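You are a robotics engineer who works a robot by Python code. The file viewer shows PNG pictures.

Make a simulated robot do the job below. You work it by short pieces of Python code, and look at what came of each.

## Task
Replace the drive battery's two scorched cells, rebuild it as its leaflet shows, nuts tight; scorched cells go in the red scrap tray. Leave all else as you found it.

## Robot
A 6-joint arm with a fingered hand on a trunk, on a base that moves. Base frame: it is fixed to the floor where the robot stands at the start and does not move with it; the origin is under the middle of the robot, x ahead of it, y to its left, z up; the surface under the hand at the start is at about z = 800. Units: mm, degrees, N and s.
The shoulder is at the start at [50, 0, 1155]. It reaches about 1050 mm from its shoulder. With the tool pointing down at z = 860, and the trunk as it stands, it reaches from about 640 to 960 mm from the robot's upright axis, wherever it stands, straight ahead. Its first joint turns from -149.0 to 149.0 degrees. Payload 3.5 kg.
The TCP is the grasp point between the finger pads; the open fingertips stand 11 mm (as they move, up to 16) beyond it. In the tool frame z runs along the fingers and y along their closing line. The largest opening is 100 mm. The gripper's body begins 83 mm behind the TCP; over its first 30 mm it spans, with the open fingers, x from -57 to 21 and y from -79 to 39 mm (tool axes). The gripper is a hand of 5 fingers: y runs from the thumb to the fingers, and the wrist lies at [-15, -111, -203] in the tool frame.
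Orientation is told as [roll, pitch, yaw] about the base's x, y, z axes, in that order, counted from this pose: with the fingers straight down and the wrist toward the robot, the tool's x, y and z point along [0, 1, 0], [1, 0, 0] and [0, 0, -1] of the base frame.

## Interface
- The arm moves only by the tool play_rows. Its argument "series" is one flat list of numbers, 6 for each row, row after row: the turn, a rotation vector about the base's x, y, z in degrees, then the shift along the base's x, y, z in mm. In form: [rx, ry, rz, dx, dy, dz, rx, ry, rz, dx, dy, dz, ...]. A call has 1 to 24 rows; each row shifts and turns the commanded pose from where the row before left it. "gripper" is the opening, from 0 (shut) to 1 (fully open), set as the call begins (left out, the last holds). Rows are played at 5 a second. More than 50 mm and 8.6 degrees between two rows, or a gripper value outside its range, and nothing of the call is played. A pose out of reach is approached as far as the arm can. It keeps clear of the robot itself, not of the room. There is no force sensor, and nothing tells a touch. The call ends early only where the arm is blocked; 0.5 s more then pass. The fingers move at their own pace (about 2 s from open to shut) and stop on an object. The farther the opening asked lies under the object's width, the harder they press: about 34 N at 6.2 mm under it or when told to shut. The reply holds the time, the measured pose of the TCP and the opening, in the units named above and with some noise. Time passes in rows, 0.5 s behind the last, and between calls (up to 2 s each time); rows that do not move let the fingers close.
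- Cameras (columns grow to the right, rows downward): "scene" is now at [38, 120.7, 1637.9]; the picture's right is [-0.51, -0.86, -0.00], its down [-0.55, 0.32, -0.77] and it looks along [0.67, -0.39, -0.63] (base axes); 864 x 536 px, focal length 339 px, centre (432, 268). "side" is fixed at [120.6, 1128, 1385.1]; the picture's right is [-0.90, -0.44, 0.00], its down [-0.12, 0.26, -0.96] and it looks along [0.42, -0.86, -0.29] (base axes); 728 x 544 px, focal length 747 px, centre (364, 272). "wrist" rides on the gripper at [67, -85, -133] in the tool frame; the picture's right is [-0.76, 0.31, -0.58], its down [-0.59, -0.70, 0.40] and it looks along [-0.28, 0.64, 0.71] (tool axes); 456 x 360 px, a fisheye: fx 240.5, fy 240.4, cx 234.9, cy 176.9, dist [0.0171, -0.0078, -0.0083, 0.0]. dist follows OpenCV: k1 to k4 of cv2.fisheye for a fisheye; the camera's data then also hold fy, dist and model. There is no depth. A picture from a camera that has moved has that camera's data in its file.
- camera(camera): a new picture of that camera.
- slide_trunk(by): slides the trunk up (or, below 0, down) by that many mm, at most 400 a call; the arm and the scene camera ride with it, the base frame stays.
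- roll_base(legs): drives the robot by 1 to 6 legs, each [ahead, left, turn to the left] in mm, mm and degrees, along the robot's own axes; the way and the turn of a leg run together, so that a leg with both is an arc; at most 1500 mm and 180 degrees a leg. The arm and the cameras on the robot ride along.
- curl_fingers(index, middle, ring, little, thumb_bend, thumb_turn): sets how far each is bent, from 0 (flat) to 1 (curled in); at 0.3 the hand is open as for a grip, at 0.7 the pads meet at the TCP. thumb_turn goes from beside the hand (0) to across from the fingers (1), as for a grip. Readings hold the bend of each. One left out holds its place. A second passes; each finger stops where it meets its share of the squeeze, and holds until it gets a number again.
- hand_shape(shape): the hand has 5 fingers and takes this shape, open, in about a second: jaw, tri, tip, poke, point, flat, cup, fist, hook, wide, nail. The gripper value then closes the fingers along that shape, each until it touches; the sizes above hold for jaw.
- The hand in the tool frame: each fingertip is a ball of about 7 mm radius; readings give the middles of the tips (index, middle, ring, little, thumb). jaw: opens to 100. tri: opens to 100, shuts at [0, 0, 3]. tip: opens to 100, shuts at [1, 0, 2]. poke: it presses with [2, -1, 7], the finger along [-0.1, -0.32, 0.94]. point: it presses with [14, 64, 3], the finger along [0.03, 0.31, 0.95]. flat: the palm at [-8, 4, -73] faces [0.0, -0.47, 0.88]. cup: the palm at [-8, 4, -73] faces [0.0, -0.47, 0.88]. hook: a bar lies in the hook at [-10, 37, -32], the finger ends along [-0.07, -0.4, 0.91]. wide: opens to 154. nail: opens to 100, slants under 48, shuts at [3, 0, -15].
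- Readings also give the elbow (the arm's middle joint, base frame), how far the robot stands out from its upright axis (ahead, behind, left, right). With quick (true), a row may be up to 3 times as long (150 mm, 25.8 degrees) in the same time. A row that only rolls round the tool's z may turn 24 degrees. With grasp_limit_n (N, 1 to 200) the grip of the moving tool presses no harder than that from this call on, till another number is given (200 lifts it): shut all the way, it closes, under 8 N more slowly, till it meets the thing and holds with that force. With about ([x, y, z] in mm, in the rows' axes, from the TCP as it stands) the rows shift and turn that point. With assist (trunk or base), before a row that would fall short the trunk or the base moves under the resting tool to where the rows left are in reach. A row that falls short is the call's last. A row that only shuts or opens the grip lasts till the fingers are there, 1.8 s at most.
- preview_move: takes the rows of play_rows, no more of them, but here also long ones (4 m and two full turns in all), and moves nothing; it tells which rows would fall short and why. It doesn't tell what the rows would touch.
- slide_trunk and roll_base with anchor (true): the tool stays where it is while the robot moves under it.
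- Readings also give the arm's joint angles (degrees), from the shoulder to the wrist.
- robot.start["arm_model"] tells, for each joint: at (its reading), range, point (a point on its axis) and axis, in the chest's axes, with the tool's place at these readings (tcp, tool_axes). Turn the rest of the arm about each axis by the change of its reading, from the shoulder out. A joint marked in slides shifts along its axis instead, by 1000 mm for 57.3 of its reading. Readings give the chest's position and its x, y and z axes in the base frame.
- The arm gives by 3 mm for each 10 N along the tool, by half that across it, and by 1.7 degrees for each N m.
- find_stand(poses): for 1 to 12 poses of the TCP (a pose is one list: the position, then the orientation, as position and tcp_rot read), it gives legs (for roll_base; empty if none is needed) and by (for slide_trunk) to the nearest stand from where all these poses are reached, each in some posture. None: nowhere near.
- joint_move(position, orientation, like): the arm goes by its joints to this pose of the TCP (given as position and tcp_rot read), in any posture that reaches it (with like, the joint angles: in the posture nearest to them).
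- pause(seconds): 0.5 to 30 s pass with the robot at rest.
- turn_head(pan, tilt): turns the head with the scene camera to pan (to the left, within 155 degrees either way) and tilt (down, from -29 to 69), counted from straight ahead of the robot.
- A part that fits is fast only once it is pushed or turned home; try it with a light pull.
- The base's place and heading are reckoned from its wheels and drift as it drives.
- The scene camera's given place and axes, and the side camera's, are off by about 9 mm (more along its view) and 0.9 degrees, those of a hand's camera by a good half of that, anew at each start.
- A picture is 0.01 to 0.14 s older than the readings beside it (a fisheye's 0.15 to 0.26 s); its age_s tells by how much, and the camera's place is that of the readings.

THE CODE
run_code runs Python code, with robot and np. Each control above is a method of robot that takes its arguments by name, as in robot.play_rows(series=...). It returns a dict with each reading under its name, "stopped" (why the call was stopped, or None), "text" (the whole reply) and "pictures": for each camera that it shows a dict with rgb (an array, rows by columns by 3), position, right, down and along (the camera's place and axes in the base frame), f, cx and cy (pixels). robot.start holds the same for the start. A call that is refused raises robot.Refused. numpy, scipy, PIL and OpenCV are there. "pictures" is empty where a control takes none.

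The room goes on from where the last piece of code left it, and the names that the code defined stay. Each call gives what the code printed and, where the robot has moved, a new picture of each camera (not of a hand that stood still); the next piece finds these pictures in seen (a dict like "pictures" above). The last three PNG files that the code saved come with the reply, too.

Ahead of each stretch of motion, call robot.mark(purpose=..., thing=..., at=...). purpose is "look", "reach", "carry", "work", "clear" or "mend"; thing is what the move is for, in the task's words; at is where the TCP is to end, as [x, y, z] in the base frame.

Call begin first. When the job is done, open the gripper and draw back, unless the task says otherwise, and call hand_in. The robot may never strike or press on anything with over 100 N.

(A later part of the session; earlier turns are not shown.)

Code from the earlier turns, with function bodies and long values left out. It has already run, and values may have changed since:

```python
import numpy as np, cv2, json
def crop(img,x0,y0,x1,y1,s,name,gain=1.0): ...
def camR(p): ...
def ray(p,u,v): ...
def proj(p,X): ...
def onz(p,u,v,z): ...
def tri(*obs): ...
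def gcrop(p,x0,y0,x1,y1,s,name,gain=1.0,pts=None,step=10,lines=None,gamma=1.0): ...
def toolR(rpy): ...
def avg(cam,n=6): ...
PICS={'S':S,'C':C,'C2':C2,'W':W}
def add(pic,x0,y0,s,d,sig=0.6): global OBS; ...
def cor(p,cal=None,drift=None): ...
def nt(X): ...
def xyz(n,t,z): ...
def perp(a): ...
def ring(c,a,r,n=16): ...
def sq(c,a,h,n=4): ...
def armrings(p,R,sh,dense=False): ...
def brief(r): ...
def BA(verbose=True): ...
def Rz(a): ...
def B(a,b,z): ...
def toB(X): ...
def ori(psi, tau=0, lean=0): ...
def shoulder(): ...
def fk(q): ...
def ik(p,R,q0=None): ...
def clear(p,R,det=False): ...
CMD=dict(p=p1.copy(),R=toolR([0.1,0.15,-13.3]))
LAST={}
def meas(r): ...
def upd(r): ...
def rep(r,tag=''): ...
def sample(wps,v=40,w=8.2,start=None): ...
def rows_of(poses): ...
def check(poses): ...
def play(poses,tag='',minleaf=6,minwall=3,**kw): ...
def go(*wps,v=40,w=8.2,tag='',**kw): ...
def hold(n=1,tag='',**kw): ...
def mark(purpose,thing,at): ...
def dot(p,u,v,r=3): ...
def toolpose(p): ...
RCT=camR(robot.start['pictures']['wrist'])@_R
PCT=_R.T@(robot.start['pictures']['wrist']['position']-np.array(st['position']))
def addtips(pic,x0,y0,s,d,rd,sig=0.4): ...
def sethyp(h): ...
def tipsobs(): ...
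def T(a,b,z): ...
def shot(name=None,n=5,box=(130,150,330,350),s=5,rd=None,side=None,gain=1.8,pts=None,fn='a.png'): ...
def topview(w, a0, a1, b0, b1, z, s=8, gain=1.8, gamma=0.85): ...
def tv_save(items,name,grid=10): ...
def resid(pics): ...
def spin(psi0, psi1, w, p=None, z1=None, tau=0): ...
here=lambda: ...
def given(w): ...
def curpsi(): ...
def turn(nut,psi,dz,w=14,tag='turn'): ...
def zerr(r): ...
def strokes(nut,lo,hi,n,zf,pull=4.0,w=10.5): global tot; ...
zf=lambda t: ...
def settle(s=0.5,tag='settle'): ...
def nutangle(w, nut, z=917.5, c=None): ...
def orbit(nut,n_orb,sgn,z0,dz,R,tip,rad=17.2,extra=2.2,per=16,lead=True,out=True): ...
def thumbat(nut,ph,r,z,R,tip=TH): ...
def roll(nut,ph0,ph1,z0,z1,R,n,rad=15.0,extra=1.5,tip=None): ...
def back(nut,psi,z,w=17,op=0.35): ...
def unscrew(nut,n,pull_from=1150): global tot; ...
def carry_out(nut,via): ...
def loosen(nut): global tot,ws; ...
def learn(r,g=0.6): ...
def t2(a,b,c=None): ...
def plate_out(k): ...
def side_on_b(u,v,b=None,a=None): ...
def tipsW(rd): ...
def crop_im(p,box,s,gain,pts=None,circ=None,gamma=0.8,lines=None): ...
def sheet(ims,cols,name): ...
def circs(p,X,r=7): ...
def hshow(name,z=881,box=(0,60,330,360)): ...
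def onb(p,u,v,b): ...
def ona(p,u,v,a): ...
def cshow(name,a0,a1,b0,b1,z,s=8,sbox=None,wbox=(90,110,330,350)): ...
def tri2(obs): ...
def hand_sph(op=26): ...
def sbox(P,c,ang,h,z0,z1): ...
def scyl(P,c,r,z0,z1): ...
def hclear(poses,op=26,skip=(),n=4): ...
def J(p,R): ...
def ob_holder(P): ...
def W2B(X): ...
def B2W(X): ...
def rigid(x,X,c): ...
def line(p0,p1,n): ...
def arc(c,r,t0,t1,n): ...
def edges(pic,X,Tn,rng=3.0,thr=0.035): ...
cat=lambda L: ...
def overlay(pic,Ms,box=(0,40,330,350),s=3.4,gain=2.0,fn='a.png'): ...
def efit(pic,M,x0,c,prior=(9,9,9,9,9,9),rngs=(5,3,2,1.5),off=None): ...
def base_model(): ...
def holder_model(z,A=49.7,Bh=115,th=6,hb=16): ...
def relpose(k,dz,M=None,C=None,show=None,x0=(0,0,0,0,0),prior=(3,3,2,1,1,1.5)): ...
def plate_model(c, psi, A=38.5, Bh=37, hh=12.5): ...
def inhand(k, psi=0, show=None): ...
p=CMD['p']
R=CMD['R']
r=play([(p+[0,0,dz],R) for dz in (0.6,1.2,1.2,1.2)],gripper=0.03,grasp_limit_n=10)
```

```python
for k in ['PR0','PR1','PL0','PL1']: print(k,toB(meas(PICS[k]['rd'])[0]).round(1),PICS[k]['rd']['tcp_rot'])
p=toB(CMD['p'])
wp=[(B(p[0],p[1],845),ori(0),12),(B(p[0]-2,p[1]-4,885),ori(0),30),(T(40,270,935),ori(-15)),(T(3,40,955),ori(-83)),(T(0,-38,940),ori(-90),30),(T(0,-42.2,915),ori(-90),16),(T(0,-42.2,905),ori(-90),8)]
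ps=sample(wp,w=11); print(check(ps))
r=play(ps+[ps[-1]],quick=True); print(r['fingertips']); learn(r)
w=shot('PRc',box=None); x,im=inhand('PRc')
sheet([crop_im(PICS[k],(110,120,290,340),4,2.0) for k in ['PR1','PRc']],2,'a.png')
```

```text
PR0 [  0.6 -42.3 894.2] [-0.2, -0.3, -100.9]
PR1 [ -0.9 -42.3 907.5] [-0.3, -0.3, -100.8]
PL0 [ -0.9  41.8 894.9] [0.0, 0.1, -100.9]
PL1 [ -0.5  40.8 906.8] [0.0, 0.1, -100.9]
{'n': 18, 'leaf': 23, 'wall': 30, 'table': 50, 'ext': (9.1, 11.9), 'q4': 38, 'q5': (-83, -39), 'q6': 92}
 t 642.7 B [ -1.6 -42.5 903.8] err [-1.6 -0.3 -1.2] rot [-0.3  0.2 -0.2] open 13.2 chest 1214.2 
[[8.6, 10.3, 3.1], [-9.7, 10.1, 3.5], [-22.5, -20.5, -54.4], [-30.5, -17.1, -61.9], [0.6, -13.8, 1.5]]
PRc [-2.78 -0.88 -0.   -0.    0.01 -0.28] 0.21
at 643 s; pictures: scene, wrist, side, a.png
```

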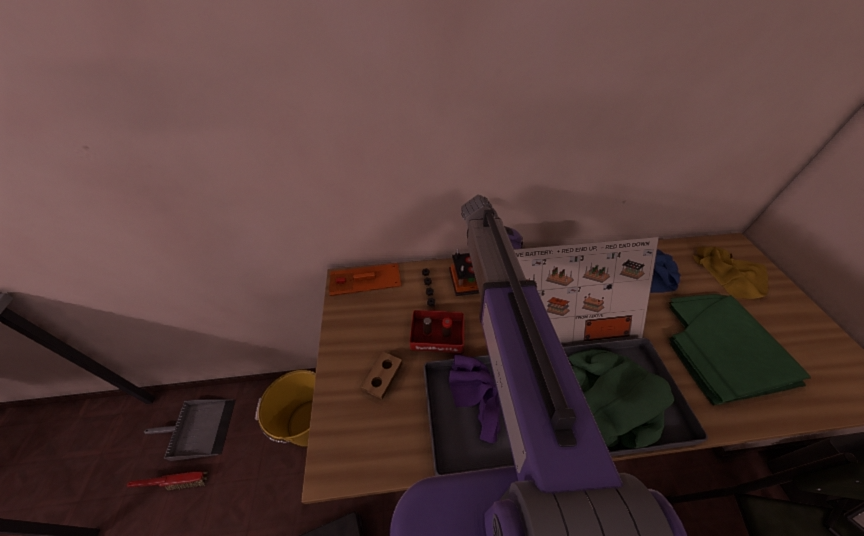

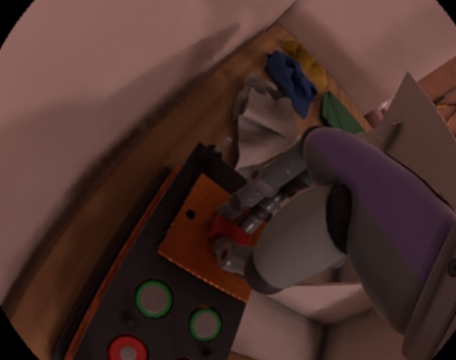

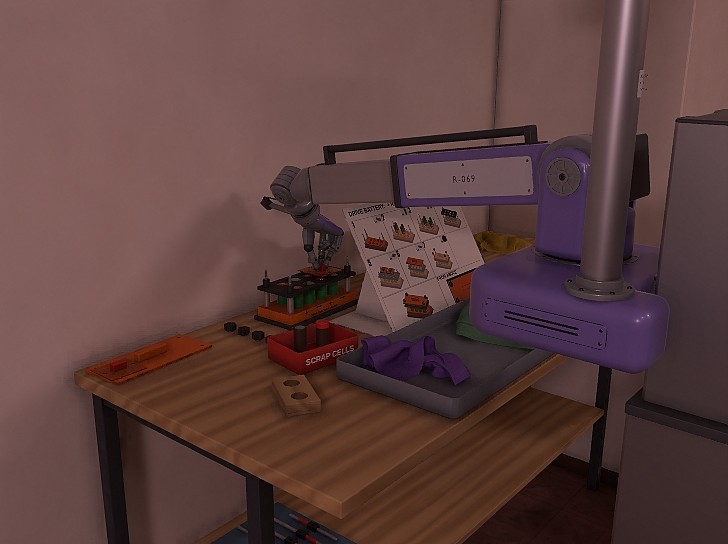

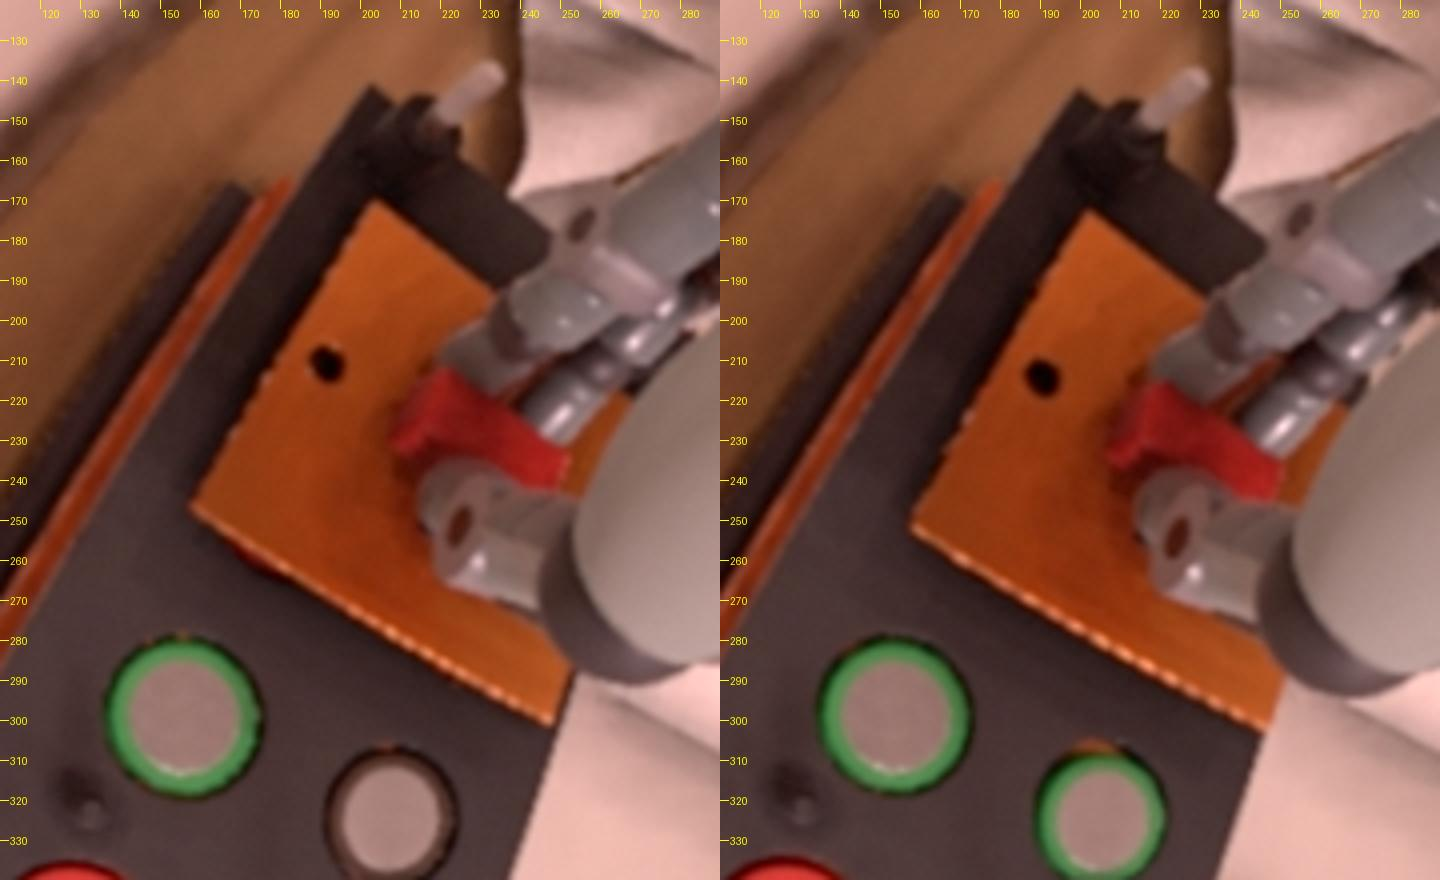

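```python
def pm2(bc,z=883,A=38.5,Bh=37):
    # mounted plate, seen with psi=-90 (camera at +a,+b)
    L=[line((A,bc+34,z),(A,bc-34,z),26),line((36,bc+Bh,z),(-36,bc+Bh,z),26),line((36,bc-Bh,z),(14,bc-Bh,z),10),line((-A,bc+35,z),(-A,bc+24,z),4),line((-26,bc-Bh,z),(-32,bc-Bh,z),3),arc((28.5,bc,z),3.25,0,340,12)]
    return cat(L)
def hm2(side):
    z=880
    if side=='R':
        L=[line((50,40,z),(50,-112,z),50),line((48,-115,z),(43,-115,z),3),line((14,-115,z),(0,-115,z),6),line((-50,40,z),(-50,5,z),14)]
        for a,b in [(21,21),(-21,21),(21,63)]: L.append(arc((a,b,z),12.8,0,345,24))
    return cat(L)
ims=[]
for k,dz in [('PR0',0),('PR1',12),('PRc',10)]:
    c=np.array([0,-42,883.]); M=pm2(-42); H=hm2('R'); ch=np.array([0,0,880.])
    xp,rp=efit(PICS[k],M,[0,0,dz,0,0,0],c,prior=(4,4,2,3,3,3),rngs=(4,3,2,1.5))
    xh,rh=efit(PICS[k],H,[0]*6,ch,prior=(3,3,2,.3,.3,.5),rngs=(4,3,2,1.5))
    print(k,'plate',xp.round(2),np.nanmedian(np.abs(rp)).round(2),'holder',xh.round(2),np.nanmedian(np.abs(rh)).round(2))
    ims.append(overlay(PICS[k],[(rigid(xp,M[0],c),(0,255,255)),(rigid(xh,H[0],ch),(255,255,0))],box=(100,130,280,360),s=3.6,fn=None))
sheet(ims,3,'a.png')
```

```text
PR0 plate [-0.37 -0.74 -1.29  0.91 -0.66 -1.57] 0.1 holder [ 0.7   0.3   0.64  0.26  0.03 -0.57] 0.34
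PR1 plate [-1.75 -0.54 11.82  0.98  0.19 -1.09] 0.12 holder [-1.69  0.79  2.82 -0.19 -0.07 -0.27] 0.25
PRc plate [-2.98  1.07  6.69  0.99 -0.58 -0.55] 0.09 holder [-1.48  0.69 -4.01 -0.18 -0.34 -0.19] 0.25
at 643 s; pictures: a.png
```

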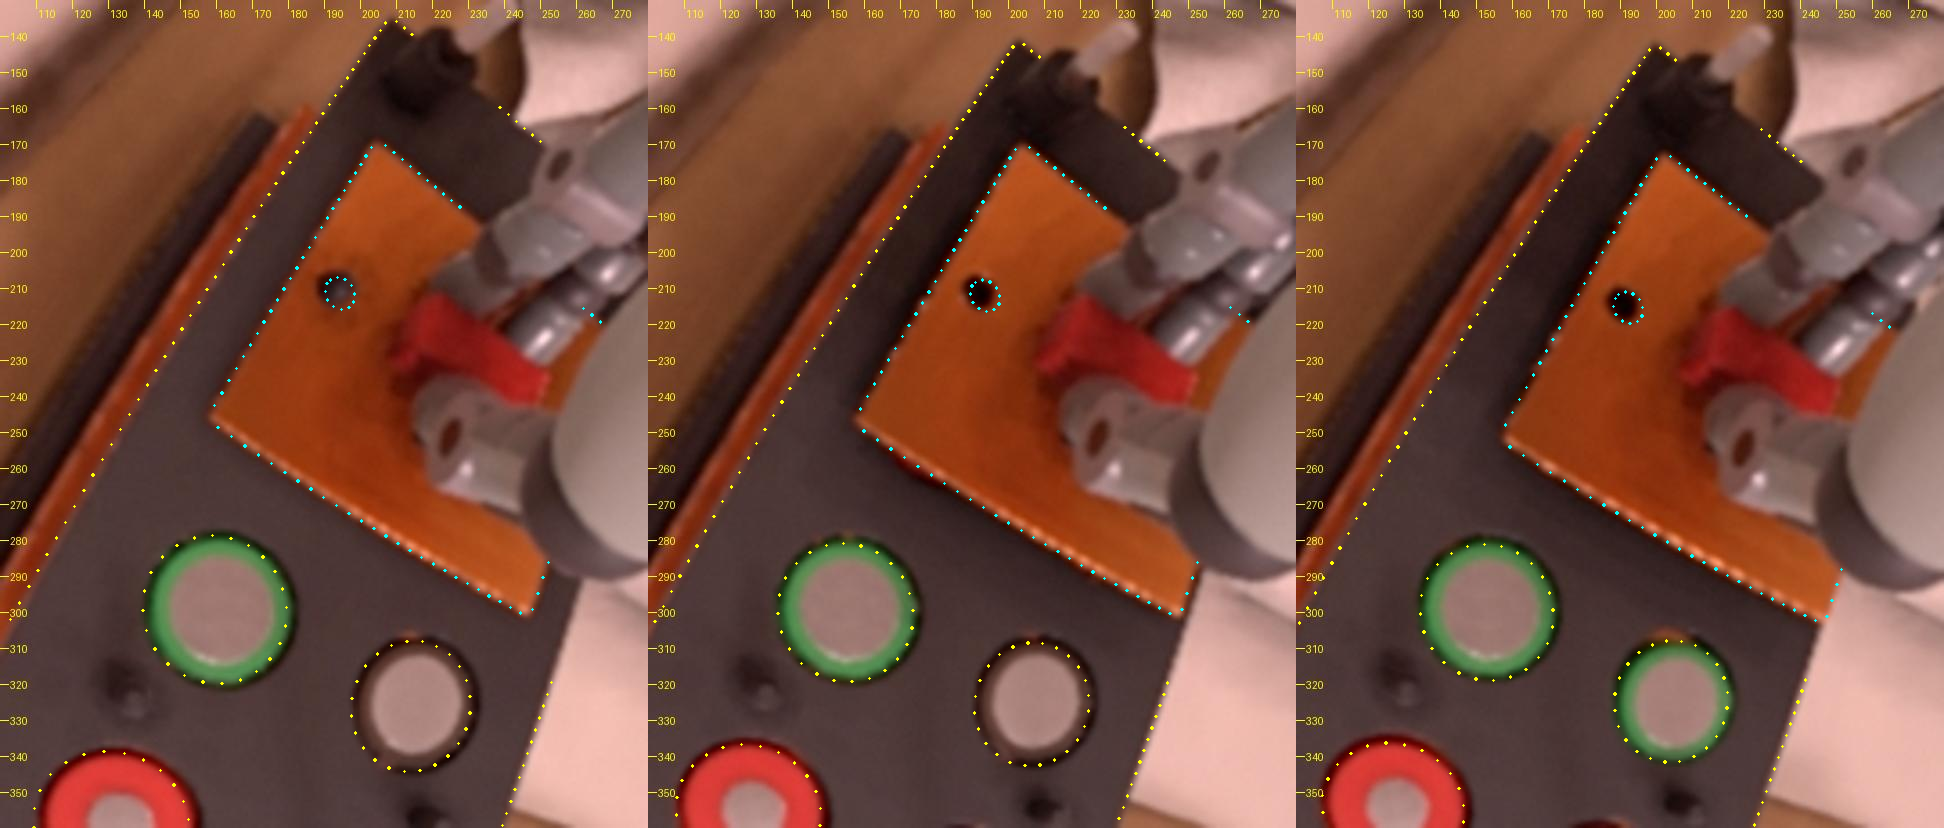

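```python
def prel(k,side,dz,show=None):
    bc=-42 if side=='R' else 42
    c=np.array([0,bc,883.]); M=pm2(bc); H=hm2(side); ch=np.array([0,0,880.])
    xh,rh=efit(PICS[k],H,[0]*6,ch,prior=(3,3,3,.3,.3,.5),rngs=(4,3,2,1.5))
    xp,rp=efit(PICS[k],M,[xh[0],xh[1],dz+xh[2]-1.5,0,0,0],c,prior=(4,4,2,3,3,3),rngs=(4,3,2,1.5))
    d=c+xp[:3]-rigid(xh,c[None],ch)[0]; rel=np.r_[d,xp[3:]-xh[3:]]
    print(k,'rel',rel.round(2),'holder',xh.round(1),np.nanmedian(np.abs(rp)).round(2),np.nanmedian(np.abs(rh)).round(2))
    if show: overlay(PICS[k],[(rigid(xp,M[0],c),(0,255,255)),(rigid(xh,H[0],ch),(255,255,0))],box=(90,110,290,360),s=4,fn=show)
    return rel
REL0={'R':prel('PR0','R',0)}; prel('PR1','R',10); print((prel('PRc','R',12)-REL0['R']).round(2))
p=toB(CMD['p'])
r=go((B(p[0]+1.0,p[1]-1.5,p[2]-4),ori(-90.5),2))
w=shot('PRd',box=None); print((prel('PRd','R',8,'a.png')-REL0['R']).round(2))
```

```text
PR0 rel [-0.68 -1.07 -1.83  0.6  -0.65 -1.  ] holder [ 0.7  0.3  0.6  0.3  0.  -0.6] 0.1 0.34
PR1 rel [ 0.43 -0.29 11.16  2.41  1.16 -1.07] holder [-1.6  0.8  2.9 -0.1 -0.1 -0.3] 0.13 0.25
PRc rel [-1.41  0.25 10.37  0.97  0.   -0.44] holder [-1.6  0.7 -4.2 -0.2 -0.3 -0.1] 0.08 0.24
[-0.73  1.31 12.2   0.37  0.65  0.56]
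 t 643.9 B [ -0.5 -44.7 901.7] err [-0.5 -0.8  1.4] rot [-0.4  0.4 -0.1] open 13.2 chest 1214.2 
PRd rel [-0.42 -1.    5.85  1.34  0.65 -1.08] holder [-1.4  0.  -0.8 -0.2 -0.2 -0. ] 0.09 0.24
[ 0.25  0.06  7.67  0.74  1.3  -0.07]
at 644 s; pictures: scene, wrist, side, a.png
```

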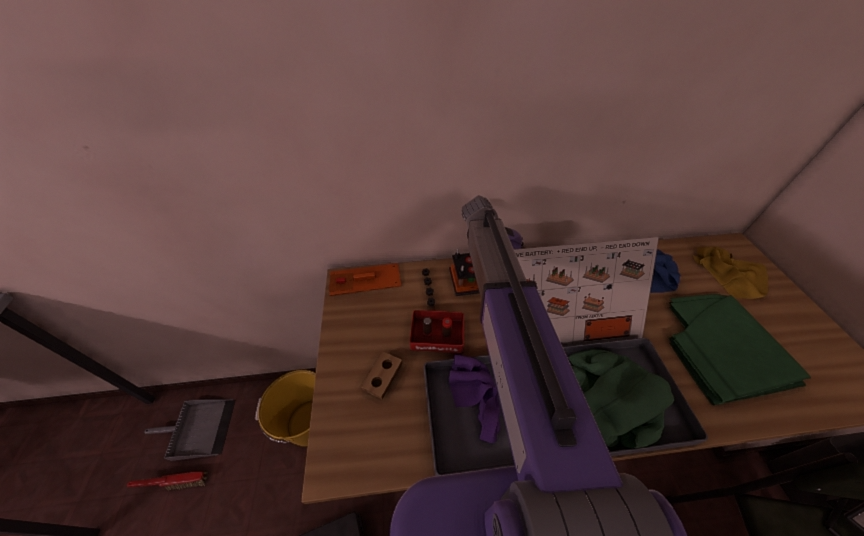

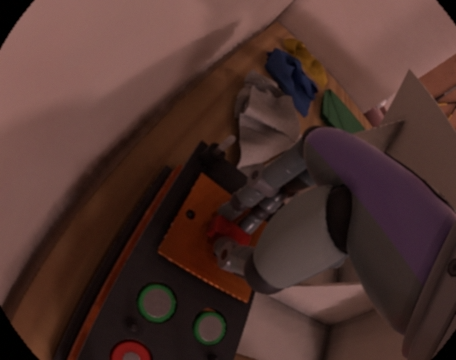

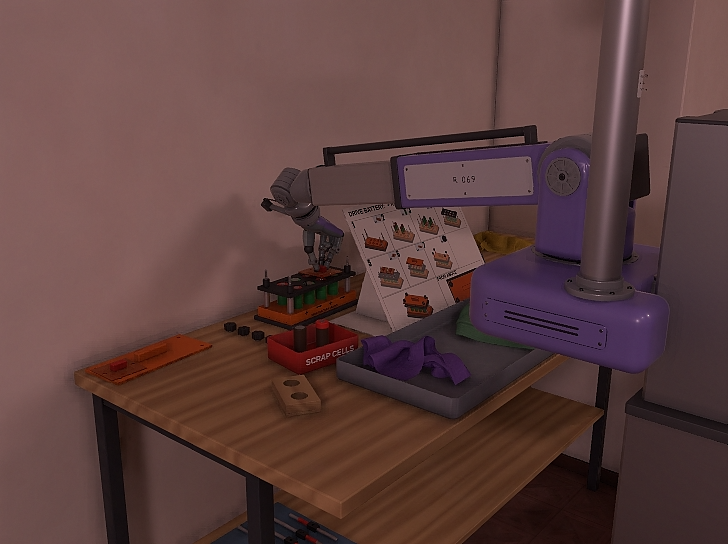

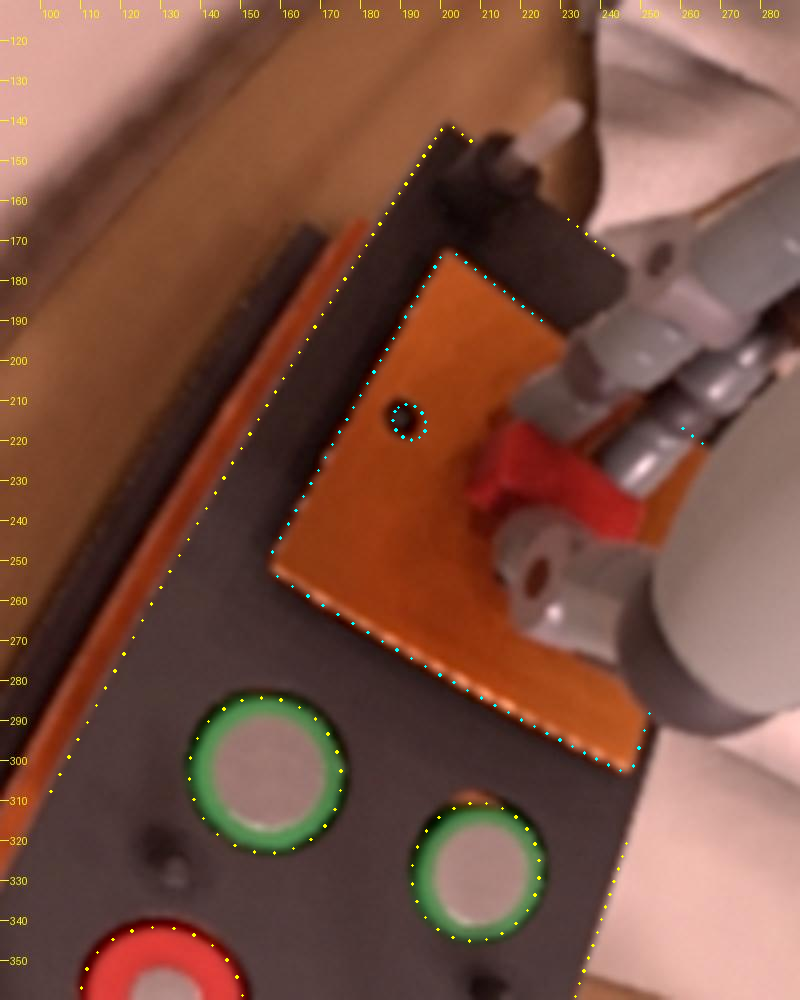

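```python
p=toB(CMD['p'])
r=go((B(p[0],p[1],p[2]-7.2),CMD['R'],2))
w=shot('PRe',box=None); print((prel('PRe','R',0.5,'a.png')-REL0['R']).round(2)); print(r['fingertips'])
```

```text
t 645.1 B [ -1.1 -44.  895.1] err [-1.1 -0.1  2. ] rot [-0.5  0.3 -0.3] open 13.0 chest 1214.3 
PRe rel [-2.58 -1.   -1.73  1.21 -0.2   0.41] holder [-0.5  0.4  0.3  0.2  0.  -0.3] 0.1 0.2
[-1.91  0.07  0.1   0.61  0.44  1.41]
[[8.4, 10.7, 3.2], [-9.2, 10.9, 3.5], [-22.5, -20.5, -54.4], [-32.0, -16.7, -61.7], [-0.7, -14.2, 1.4]]
at 645 s; pictures: scene, wrist, side, a.png
```

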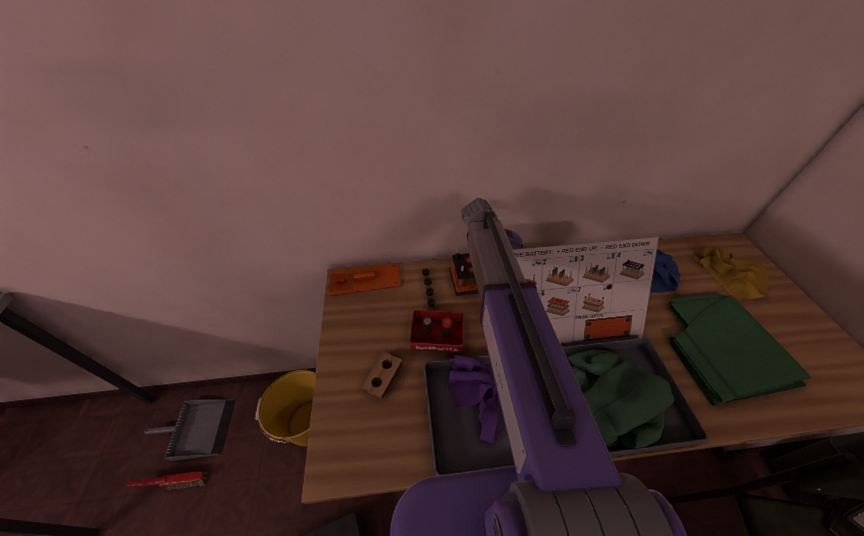

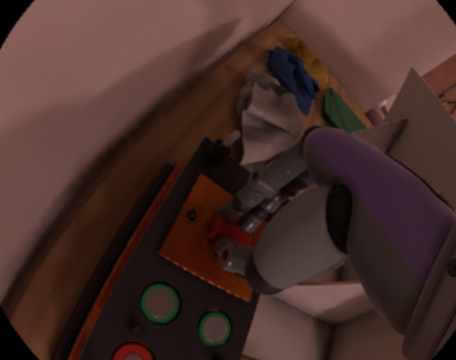

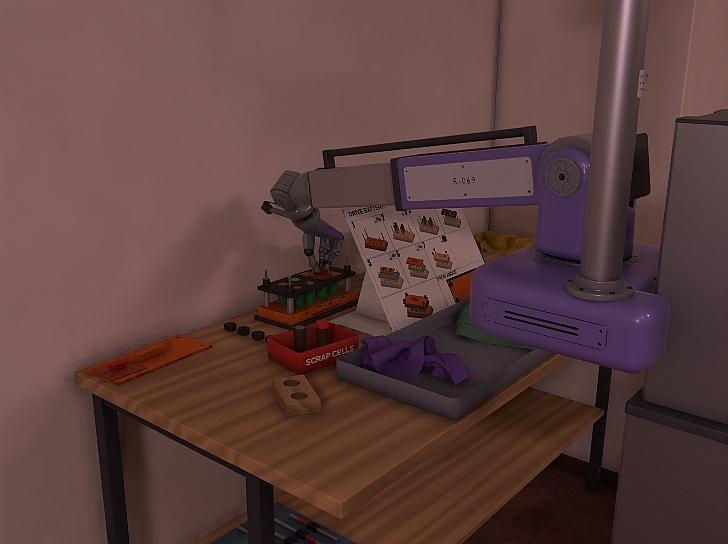

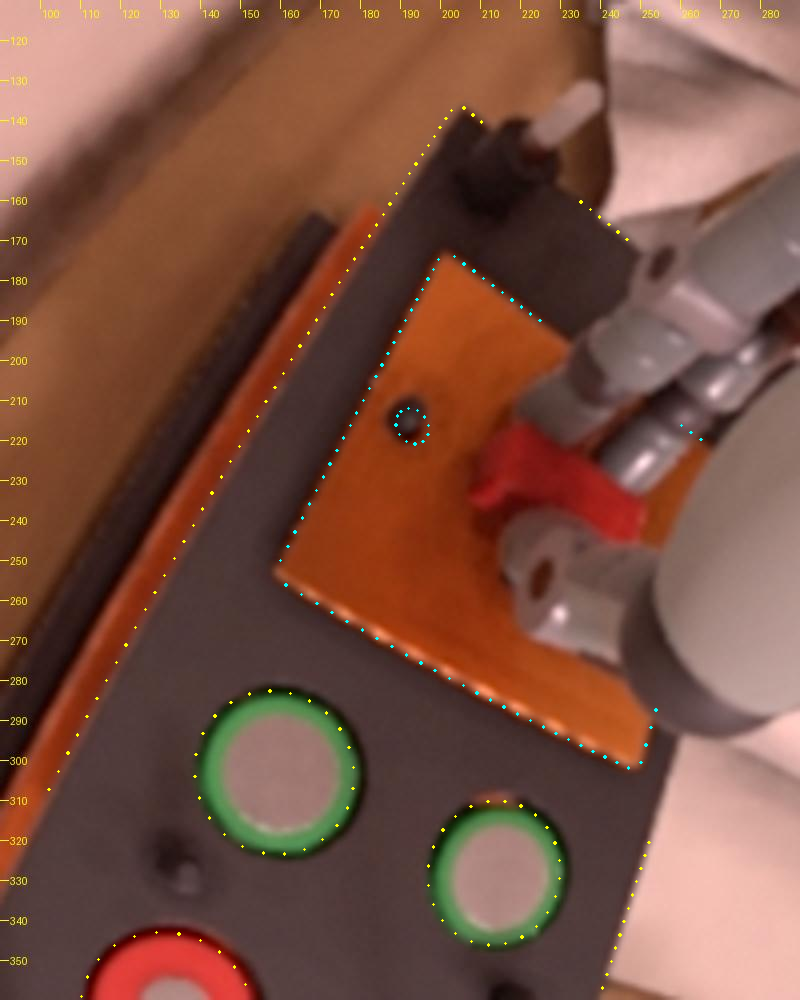

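```python
mark('clear','copper plate',B(0,-42,935))
r=play([(CMD['p']+[0,0,1.2],CMD['R'])]*4,gripper=0.28)
w=shot('PRf',box=None); print((prel('PRf','R',0.5,'a.png')-REL0['R']).round(2)); print(r['fingertips'])
```

```text
t 646.4 B [ -1.4 -44.4 895. ] err [-1.4 -0.5  0.7] rot [-0.2  0.3 -0.1] open 26.2 chest 1214.2 
PRf rel [-1.58 -0.95 -2.09  0.5  -0.35  1.26] holder [-1.2 -0.1  0.8  0.4  0.1 -0.8] 0.11 0.32
[-0.91  0.12 -0.27 -0.1   0.3   2.27]
[[7.7, 19.9, 3.9], [-9.7, 21.1, 4.1], [-23.0, -19.7, -46.6], [-32.9, -17.1, -55.2], [-0.8, -22.2, 2.1]]
at 646 s; pictures: scene, wrist, side, a.png
```

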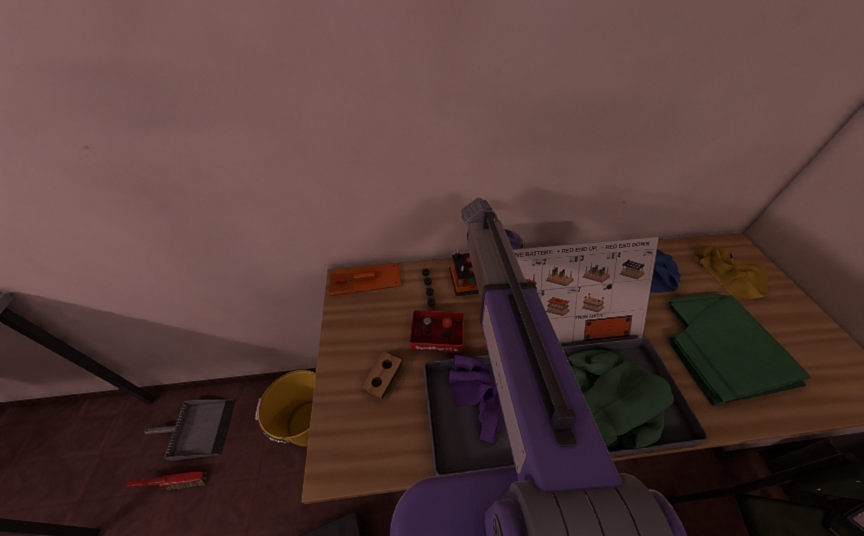

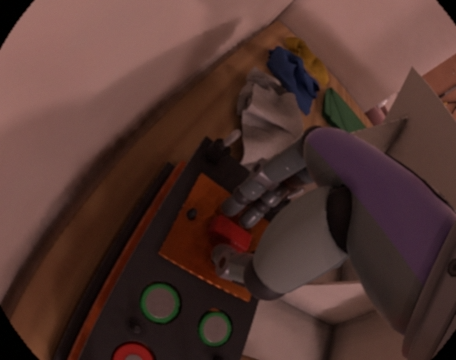

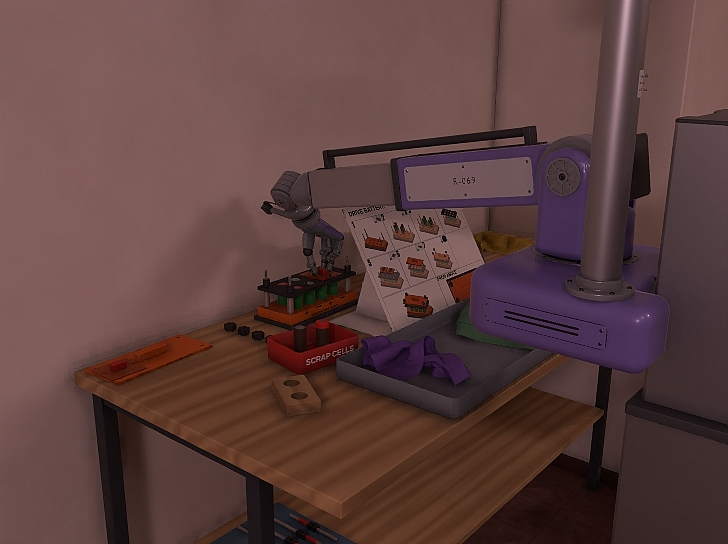

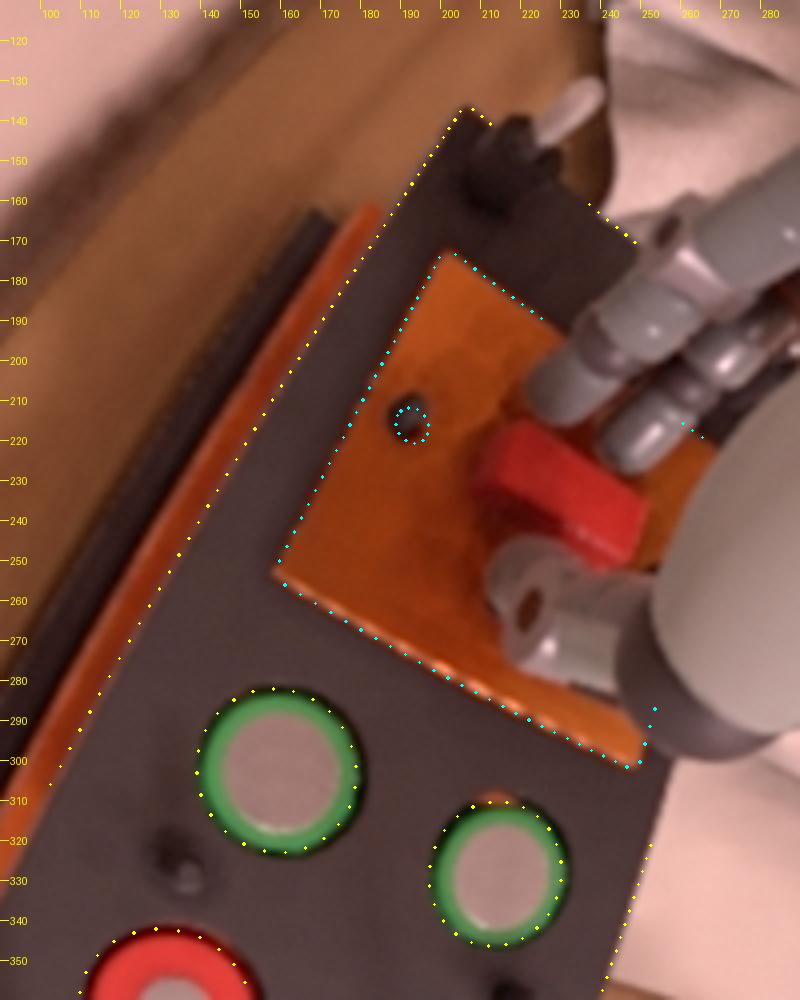

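```python
a,b=49.0,482.6; p=toB(CMD['p'])
mark('reach','copper plate',B(a,b,821.5))
wp=[(B(p[0],p[1],912),ori(-90),12),(B(p[0],p[1]+8,942),ori(-90),28),(T(0,60,955),ori(-82)),(T(a-10,b-60,925),ori(-12)),(T(a,b,875),ori(0)),(T(a,b,842),ori(0),22)]
ps=sample(wp,w=11); print(check(ps),hclear(ps,28))
r=play(ps+[ps[-1]],quick=True); learn(r)
w=shot('PLa',box=None)
for k,z in [('PLpL',809.5),('PLa',809.5)]:
    c=np.array([a,b,z]); M=plate_model(c,0,Bh=36); M=(M[0][:56],M[1][:56])
    x,res=efit(PICS[k],M,[0]*6,c,prior=(4,4,.05,.05,.05,2),rngs=(4,3,2,1.5)); print(k,x.round(2),np.nanmedian(np.abs(res)))
    overlay(PICS[k],[(rigid(x,plate_model(c,0,Bh=36)[0],c),(0,255,255))],box=(130,150,290,320),s=5,fn='a.png' if k=='PLa' else 'b.png')
```

```text
{'n': 19, 'leaf': 18, 'wall': 30, 'table': 64, 'ext': (10.0, 14.7), 'q4': 38, 'q5': (-83, -46), 'q6': 92} [(9.4, 'lid', 0), (11.1, 'cB4', 0), (11.9, 'cF4', 0), (12.0, 'cB3', 21)]
 t 650.8 B [ 49.1 482.4 842.7] err [ 0.1 -0.2  0.7] rot [-0.2 -0.1 -0.2] open 28.6 chest 1215.8 
PLpL [ 0.26 -0.47  0.    0.    0.   -1.55] 0.1760851035150967
PLa [ 1.64 -1.38 -0.    0.    0.   -1.52] 0.16054198348505502
at 651 s; pictures: scene, wrist, side, b.png, a.png
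```

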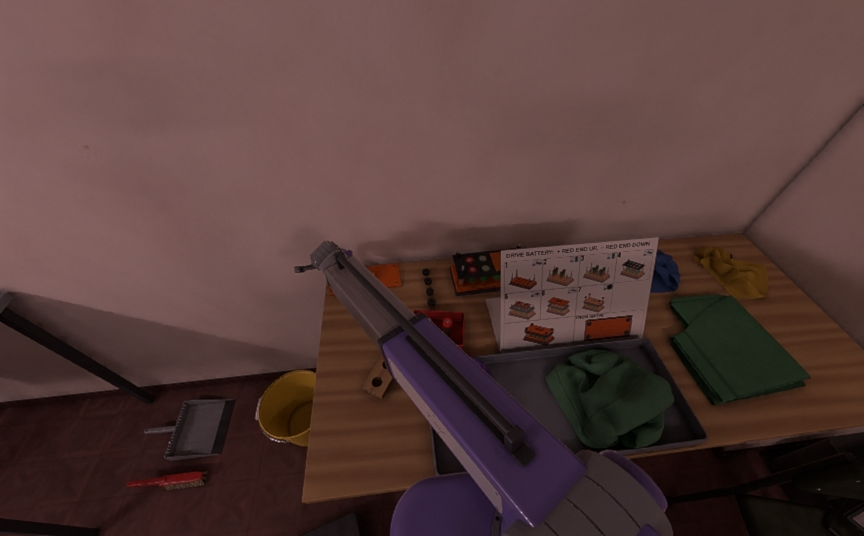

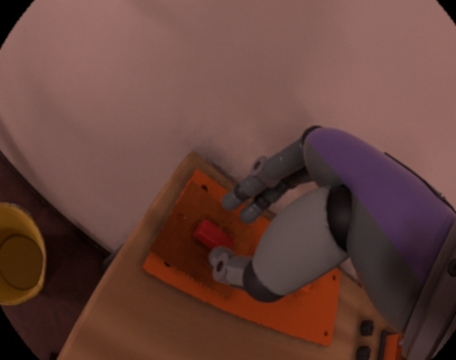

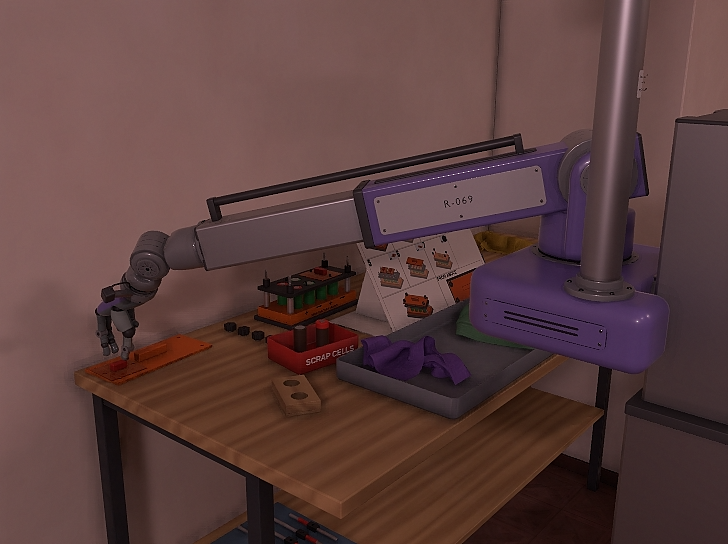

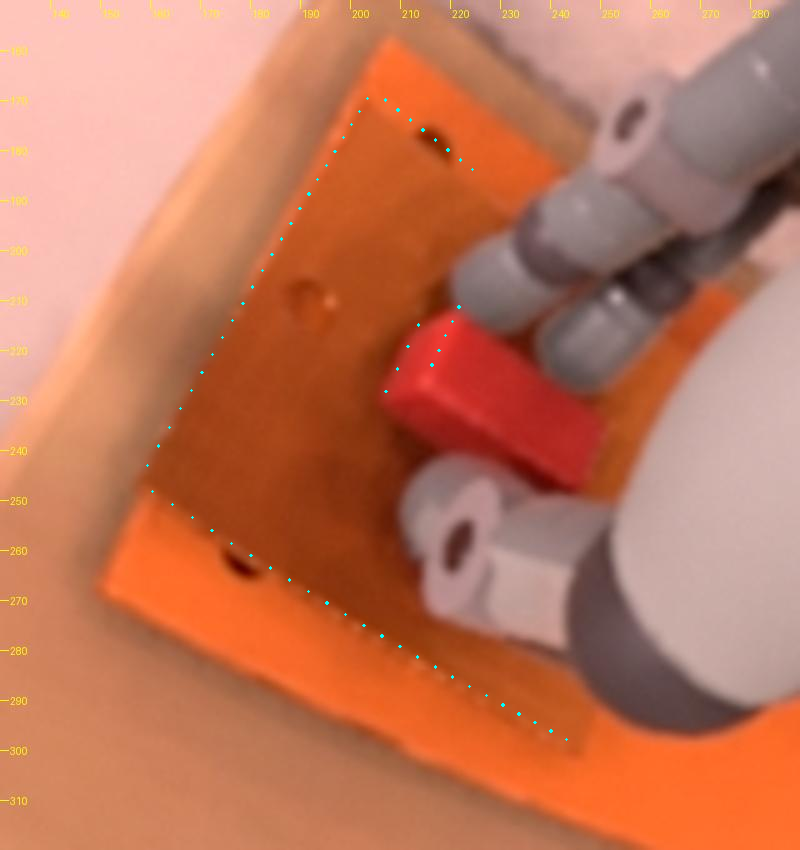

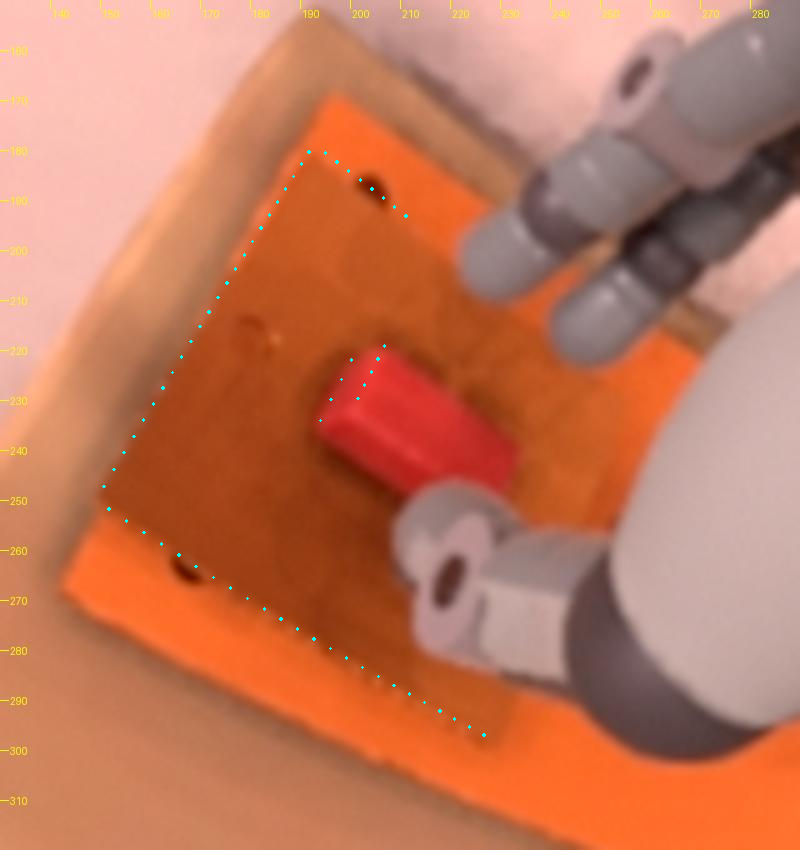

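```python
p=toB(CMD['p']); print(p)
r=go((B(49.2,482.4,827),ori(-0.5),10),(B(49.2,482.4,822.0),ori(-0.5),4))
r=hold(1,gripper=0.03,grasp_limit_n=10); print(r['fingertips'])
w=shot('PLb',box=None)
sheet([inhand(k)[1] for k in ['PL0','PL1','PLpL','PLb']],2,'a.png')
```

```text
[ 49.06 482.45 842.42]
 t 651.9 B [ 49.9 483.6 822.7] err [0.7 1.2 0.7] rot [-0.2  0.  -0.1] open 28.6 chest 1215.8 
 t 653.6 B [ 49.8 483.5 822.7] err [0.6 1.1 0.7] rot [-0.2  0.  -0.1] open 8.2 chest 1215.8 
[[8.7, 8.4, 3.6], [-9.2, 9.3, 3.4], [-22.9, -18.0, -46.2], [-31.4, -16.9, -56.3], [0.1, -15.1, 3.5]]
PL0 [-1.4  -0.82 -0.    0.    0.    0.16] 0.1
PL1 [-1.58 -0.4  -0.   -0.    0.    0.26] 0.14
PLpL [ 0.5  -0.68  0.    0.    0.   -1.26] 0.18
PLb [-1.75 -1.25 -0.    0.    0.    2.37] 0.22
at 654 s; pictures: scene, wrist, side, a.png
```

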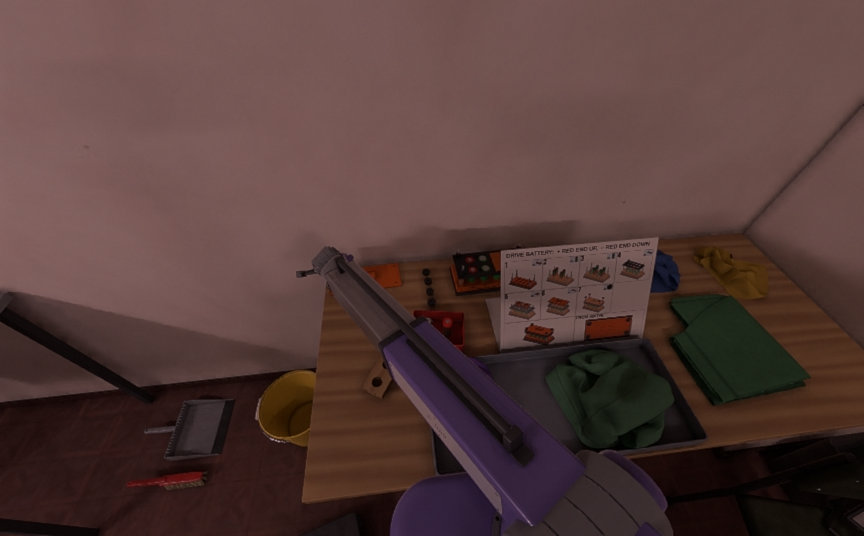

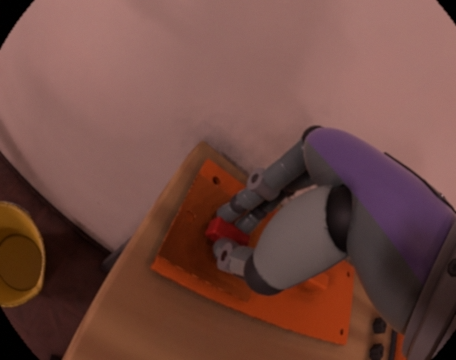

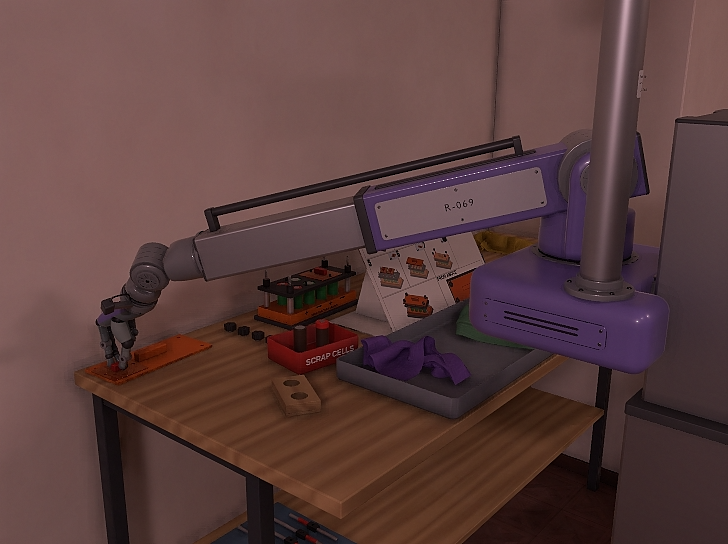

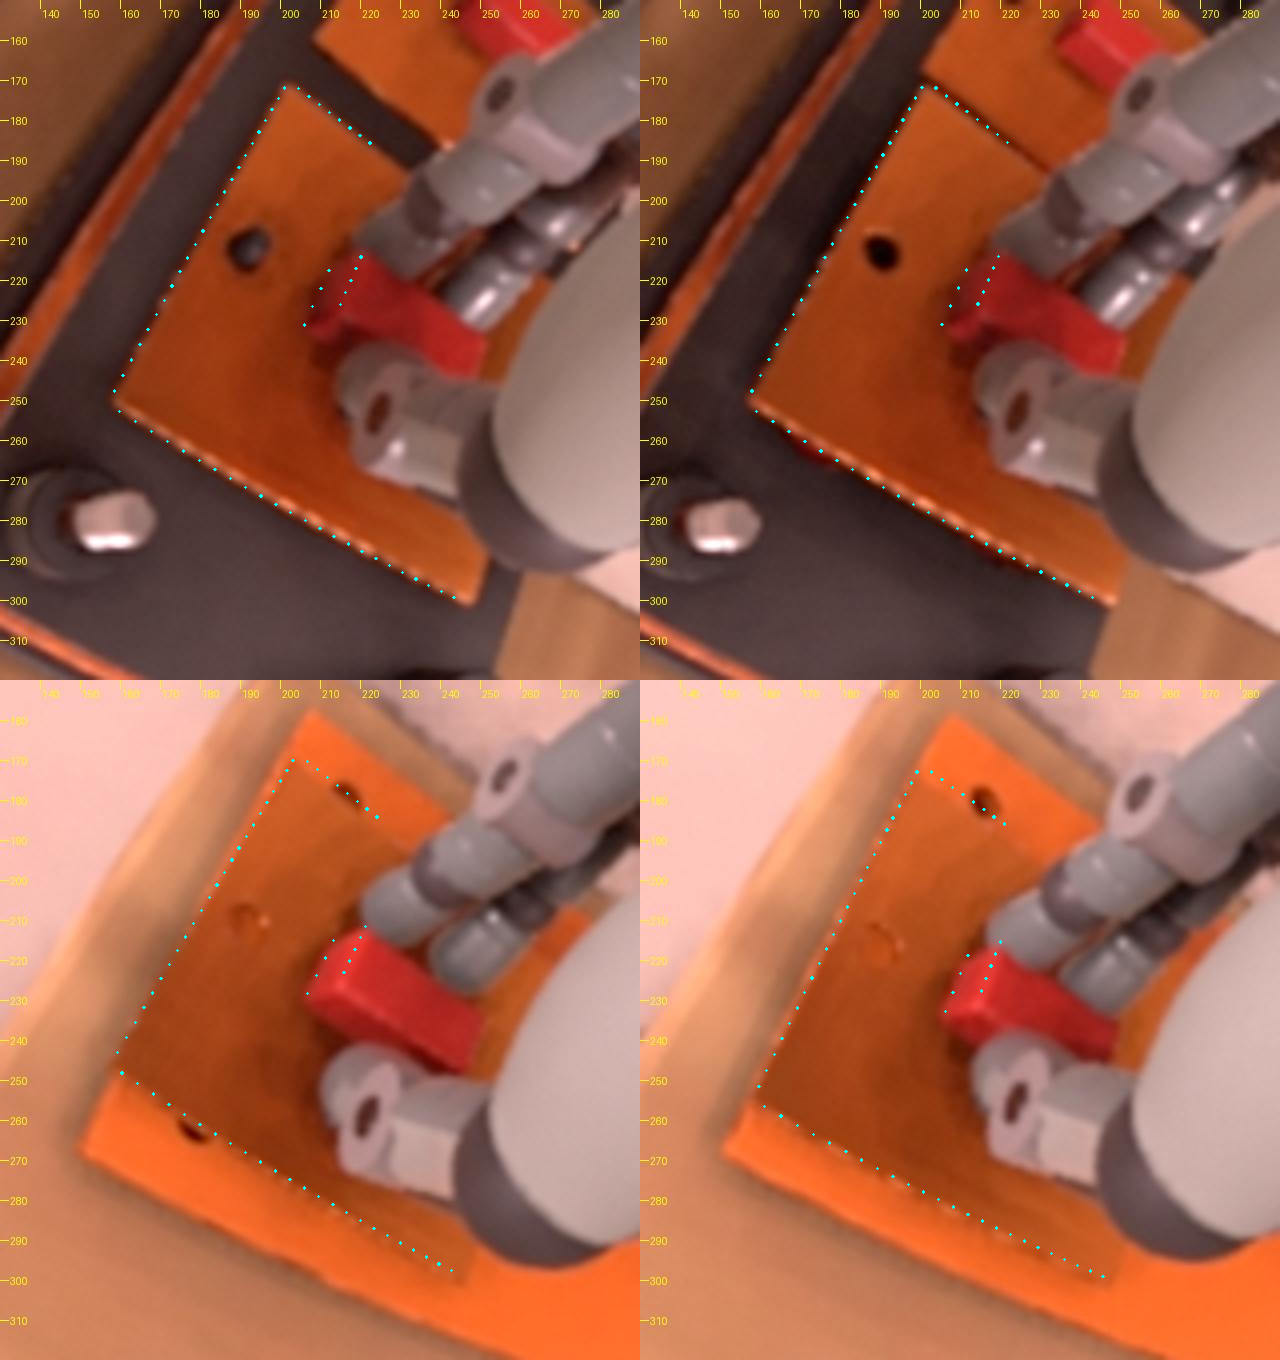

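```python
mark('carry','copper plate',B(0,41,894.8))
p=toB(CMD['p']); Rr=ori(-92.0)
wp=[(B(p[0],p[1],845),ori(-0.5),12),(B(p[0]-2,p[1]-6,885),ori(-1),30),(T(38,400,930),ori(-17)),(T(4,100,953),ori(-84)),(T(0.3,44,942),Rr,30),(T(0.3,40.5,915),Rr,16),(T(0.3,40.5,903.5),Rr,7)]
ps=sample(wp,w=11); print(check(ps))
r=play(ps+[ps[-1]],quick=True); print(r['fingertips'])
w=shot('PLc',box=None); x,im=inhand('PLc')
sheet([crop_im(PICS[k],(90,100,290,350),3.6,2.0) for k in ['PL0','PL1','PLc']],3,'a.png')
```

```text
{'n': 20, 'leaf': 76, 'wall': 30, 'table': 50, 'ext': (10.6, 15.0), 'q4': 37, 'q5': (-88, -45), 'q6': 99}
 t 658.0 B [  1.   40.3 903.4] err [ 0.7 -0.2 -0.1] rot [-0.4  0.2 -0.1] open 3.0 chest 1215.1 
[[8.2, 7.5, 2.1], [-8.3, 7.8, 4.5], [-23.6, -16.3, -41.5], [-33.1, -16.7, -49.4], [0.4, -10.6, 3.0]]
PLc [-0.47 -3.14 -0.    0.    0.    1.89] 0.22
at 658 s; pictures: scene, wrist, side
```

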